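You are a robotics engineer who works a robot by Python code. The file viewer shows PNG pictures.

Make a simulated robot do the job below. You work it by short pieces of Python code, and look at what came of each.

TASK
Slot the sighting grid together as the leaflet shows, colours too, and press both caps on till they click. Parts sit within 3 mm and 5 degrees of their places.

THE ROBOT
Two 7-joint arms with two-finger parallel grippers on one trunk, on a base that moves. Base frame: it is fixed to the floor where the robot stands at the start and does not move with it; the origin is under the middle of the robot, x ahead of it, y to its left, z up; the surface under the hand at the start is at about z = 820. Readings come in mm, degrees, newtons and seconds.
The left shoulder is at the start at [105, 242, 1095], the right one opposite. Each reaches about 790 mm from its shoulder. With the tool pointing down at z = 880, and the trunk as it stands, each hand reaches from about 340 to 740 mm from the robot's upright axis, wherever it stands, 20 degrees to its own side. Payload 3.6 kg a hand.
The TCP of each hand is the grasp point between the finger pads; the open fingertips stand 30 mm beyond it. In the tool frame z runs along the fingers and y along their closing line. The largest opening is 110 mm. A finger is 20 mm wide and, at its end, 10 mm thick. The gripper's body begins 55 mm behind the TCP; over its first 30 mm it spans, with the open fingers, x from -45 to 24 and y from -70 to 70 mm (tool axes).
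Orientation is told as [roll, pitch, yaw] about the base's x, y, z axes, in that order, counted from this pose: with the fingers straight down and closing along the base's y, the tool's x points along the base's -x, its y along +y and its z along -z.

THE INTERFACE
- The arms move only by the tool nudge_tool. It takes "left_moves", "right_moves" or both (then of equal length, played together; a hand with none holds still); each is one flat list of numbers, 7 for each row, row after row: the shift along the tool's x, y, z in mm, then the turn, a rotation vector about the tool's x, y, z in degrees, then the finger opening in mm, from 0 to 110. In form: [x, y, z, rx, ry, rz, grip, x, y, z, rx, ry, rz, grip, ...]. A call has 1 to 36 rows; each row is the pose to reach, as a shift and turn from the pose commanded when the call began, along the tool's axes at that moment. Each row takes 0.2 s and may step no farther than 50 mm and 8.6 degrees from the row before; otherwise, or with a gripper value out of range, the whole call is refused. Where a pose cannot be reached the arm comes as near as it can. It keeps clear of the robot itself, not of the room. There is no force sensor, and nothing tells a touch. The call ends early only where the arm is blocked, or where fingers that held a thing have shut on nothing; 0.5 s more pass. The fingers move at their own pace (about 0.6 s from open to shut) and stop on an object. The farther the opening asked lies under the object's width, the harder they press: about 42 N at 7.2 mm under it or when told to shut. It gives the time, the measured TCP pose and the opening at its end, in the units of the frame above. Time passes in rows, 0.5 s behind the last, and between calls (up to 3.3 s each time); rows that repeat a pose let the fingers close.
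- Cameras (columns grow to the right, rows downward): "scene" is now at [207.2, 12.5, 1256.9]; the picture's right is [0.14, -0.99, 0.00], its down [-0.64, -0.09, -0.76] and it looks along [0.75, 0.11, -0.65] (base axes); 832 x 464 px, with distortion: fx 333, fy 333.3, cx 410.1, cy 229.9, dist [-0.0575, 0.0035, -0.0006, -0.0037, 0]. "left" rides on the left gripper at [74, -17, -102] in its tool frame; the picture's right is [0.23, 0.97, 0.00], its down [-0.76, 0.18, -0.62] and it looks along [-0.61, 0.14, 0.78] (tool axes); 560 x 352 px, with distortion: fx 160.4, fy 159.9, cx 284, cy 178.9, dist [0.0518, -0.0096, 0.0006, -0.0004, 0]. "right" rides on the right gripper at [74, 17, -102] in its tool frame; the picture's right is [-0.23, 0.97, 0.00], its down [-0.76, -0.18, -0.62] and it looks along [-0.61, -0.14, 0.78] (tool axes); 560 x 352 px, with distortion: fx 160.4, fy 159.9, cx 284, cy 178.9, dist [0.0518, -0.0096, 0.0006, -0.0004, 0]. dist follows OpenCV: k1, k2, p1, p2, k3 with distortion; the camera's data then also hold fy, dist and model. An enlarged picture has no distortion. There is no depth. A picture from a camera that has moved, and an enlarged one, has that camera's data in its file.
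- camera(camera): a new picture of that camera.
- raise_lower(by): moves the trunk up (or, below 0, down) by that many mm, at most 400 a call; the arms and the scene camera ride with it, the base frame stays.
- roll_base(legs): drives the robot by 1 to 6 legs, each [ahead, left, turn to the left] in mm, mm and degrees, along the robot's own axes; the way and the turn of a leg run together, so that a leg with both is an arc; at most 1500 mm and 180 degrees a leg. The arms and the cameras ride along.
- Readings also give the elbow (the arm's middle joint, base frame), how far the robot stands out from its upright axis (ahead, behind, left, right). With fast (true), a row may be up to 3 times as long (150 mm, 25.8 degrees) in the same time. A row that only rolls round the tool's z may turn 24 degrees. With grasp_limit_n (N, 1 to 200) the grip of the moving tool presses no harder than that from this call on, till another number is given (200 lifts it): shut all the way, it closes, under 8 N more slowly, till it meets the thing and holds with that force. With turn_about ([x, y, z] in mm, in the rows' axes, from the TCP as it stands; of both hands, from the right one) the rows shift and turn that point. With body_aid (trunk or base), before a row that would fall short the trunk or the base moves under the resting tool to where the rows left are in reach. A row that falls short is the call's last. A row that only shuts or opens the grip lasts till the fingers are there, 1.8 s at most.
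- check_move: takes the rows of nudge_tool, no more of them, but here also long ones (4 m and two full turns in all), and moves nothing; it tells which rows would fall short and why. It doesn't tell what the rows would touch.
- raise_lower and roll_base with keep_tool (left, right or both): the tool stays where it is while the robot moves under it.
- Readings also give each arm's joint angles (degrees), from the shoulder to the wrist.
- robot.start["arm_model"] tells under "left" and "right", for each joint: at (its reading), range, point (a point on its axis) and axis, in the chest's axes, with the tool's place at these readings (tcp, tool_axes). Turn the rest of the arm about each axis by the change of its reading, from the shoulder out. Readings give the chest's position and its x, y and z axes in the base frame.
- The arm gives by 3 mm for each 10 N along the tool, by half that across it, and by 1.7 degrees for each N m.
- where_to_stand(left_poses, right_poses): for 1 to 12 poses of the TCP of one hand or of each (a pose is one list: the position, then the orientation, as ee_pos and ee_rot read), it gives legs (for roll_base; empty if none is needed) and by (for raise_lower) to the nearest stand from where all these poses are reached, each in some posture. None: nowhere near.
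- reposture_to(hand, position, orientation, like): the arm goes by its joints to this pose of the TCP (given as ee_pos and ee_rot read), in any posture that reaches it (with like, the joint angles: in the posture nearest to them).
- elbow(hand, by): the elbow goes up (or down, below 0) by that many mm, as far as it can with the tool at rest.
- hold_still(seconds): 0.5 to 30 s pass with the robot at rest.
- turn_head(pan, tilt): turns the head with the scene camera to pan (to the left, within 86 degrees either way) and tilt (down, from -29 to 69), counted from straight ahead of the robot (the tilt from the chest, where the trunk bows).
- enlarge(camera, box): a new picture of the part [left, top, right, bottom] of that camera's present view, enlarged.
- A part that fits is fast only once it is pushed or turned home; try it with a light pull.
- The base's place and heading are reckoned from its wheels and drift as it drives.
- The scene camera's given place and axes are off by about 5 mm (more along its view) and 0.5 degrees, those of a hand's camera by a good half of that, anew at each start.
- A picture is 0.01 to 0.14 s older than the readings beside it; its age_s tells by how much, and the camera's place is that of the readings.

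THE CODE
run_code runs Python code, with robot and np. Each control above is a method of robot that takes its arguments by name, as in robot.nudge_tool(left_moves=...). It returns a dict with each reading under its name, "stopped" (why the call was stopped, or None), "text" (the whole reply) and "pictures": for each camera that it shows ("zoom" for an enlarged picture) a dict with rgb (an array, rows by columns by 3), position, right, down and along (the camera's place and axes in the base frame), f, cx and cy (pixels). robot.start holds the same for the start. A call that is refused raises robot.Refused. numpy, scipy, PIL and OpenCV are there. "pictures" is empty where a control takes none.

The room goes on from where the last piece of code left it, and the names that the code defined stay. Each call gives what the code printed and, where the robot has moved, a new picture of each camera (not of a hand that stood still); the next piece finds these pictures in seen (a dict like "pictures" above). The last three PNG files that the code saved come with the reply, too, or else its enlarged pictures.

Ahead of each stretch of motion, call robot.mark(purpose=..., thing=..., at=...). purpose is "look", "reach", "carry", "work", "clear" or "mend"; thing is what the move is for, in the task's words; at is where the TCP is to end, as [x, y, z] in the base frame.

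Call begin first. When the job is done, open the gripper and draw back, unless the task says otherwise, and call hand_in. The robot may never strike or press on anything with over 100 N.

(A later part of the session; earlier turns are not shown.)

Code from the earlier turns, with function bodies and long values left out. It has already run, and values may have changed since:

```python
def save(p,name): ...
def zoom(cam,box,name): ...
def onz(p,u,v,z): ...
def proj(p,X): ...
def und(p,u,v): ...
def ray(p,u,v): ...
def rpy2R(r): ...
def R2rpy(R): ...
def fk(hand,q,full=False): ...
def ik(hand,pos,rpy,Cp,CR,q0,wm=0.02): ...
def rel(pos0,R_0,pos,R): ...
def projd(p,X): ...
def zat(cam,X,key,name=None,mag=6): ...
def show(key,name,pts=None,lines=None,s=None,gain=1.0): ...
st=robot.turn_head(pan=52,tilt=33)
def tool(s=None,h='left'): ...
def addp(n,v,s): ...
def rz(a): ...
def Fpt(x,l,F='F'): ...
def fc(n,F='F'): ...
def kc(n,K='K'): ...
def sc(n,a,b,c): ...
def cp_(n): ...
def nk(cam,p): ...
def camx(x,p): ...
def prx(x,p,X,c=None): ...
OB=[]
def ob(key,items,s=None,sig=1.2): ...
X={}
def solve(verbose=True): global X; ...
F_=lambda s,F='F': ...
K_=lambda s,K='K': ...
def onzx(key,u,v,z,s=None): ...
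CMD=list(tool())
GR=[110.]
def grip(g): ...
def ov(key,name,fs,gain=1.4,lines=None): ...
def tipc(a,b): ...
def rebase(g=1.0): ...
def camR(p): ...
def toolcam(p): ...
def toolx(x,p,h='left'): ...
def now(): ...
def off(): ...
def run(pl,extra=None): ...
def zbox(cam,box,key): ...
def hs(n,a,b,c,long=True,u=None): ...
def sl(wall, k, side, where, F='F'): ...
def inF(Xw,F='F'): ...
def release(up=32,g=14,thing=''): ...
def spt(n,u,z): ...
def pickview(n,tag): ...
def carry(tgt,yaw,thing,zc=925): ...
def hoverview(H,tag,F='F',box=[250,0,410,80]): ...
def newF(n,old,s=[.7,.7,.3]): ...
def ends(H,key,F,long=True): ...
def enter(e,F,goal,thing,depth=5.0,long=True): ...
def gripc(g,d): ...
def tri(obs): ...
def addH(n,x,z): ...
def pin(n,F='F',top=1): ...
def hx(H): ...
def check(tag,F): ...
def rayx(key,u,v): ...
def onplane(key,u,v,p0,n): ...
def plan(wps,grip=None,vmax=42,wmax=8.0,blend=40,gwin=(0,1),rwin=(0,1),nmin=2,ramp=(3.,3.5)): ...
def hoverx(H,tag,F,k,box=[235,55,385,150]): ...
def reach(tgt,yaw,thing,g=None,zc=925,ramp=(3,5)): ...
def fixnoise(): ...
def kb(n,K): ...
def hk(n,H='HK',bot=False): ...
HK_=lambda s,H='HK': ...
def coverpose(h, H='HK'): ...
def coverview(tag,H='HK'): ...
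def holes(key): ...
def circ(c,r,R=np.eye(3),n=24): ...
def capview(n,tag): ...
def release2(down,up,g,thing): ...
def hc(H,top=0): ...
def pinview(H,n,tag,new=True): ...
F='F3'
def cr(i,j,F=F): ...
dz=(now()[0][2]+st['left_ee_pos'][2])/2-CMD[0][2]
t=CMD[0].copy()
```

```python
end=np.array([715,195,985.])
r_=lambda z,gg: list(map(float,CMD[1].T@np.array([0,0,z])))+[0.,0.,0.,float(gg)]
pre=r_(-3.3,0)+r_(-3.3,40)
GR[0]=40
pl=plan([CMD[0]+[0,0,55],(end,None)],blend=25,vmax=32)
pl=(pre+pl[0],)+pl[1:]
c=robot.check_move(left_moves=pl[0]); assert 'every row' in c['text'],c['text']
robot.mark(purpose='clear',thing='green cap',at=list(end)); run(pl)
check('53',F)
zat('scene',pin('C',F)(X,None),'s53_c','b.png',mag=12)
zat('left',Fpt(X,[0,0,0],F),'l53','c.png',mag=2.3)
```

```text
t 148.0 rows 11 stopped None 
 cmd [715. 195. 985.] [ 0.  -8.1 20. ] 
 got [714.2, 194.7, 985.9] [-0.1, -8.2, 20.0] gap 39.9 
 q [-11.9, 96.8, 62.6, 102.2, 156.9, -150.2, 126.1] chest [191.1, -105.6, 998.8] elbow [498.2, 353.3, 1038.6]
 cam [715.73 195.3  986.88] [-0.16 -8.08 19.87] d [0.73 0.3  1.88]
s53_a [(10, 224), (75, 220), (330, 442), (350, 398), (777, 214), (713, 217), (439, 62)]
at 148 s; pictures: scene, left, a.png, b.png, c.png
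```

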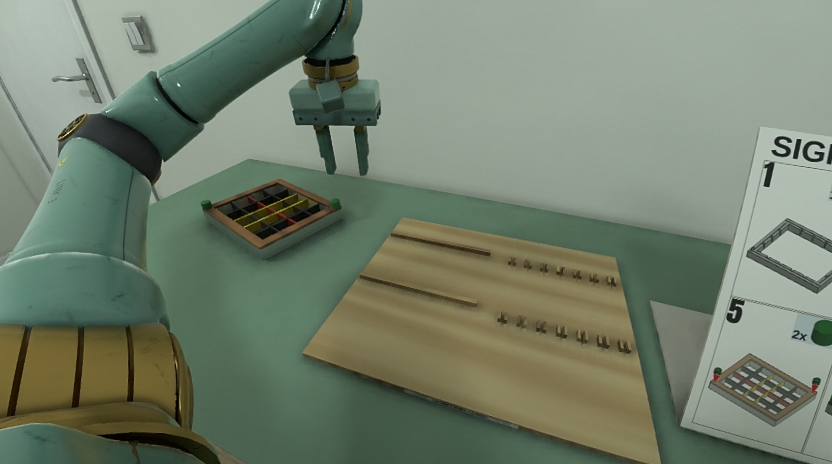

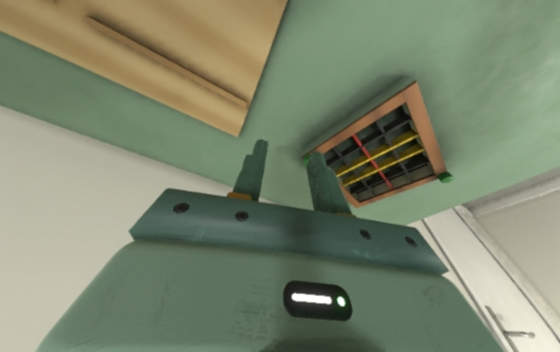

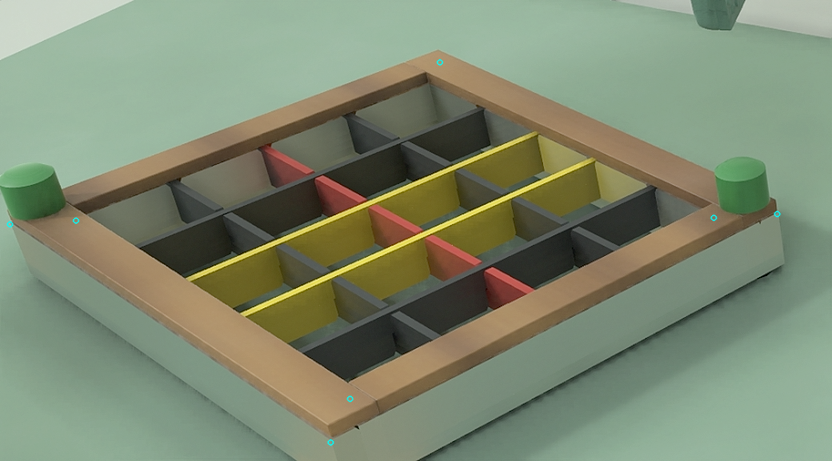

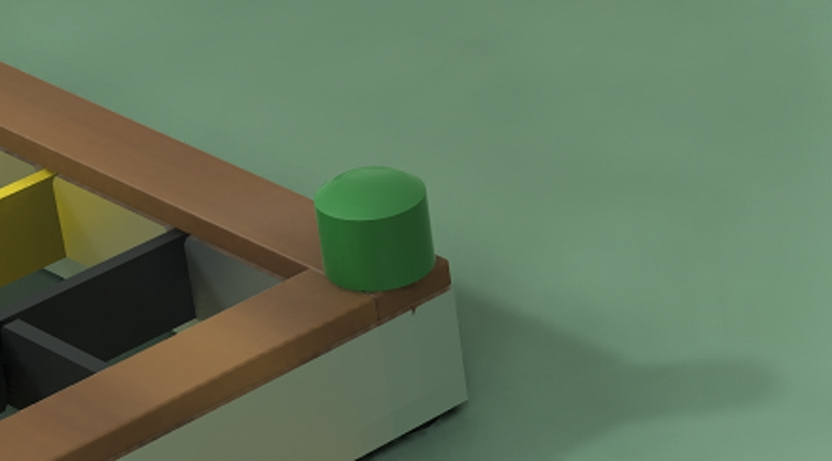

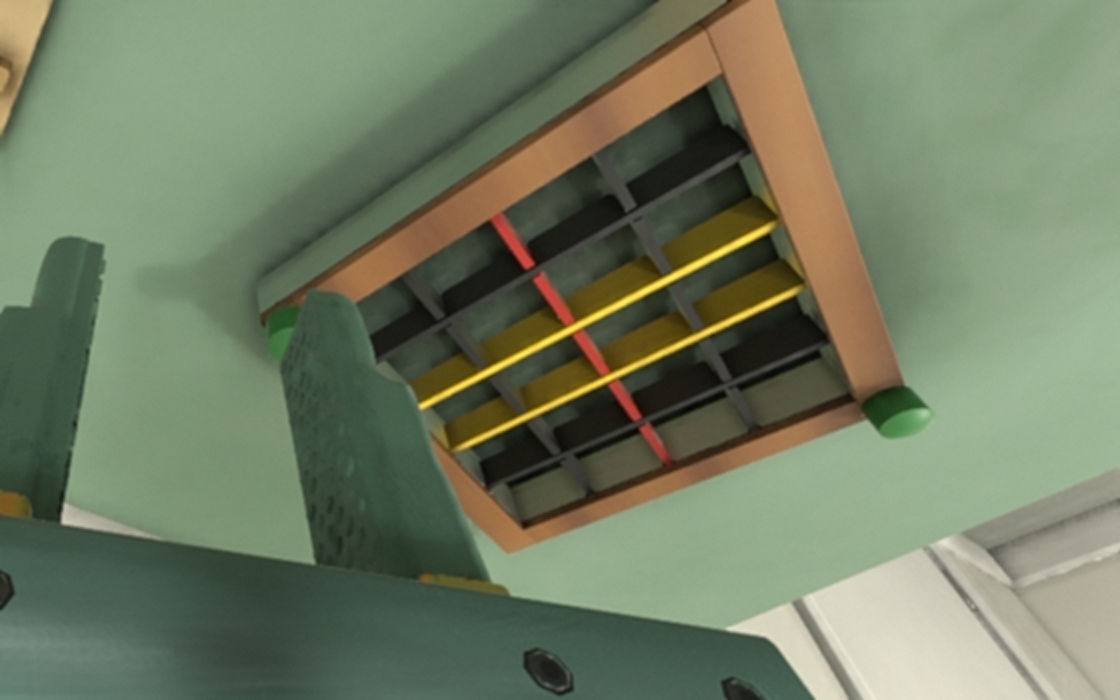

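Request:
hand_in()

```text
Handed in.
```

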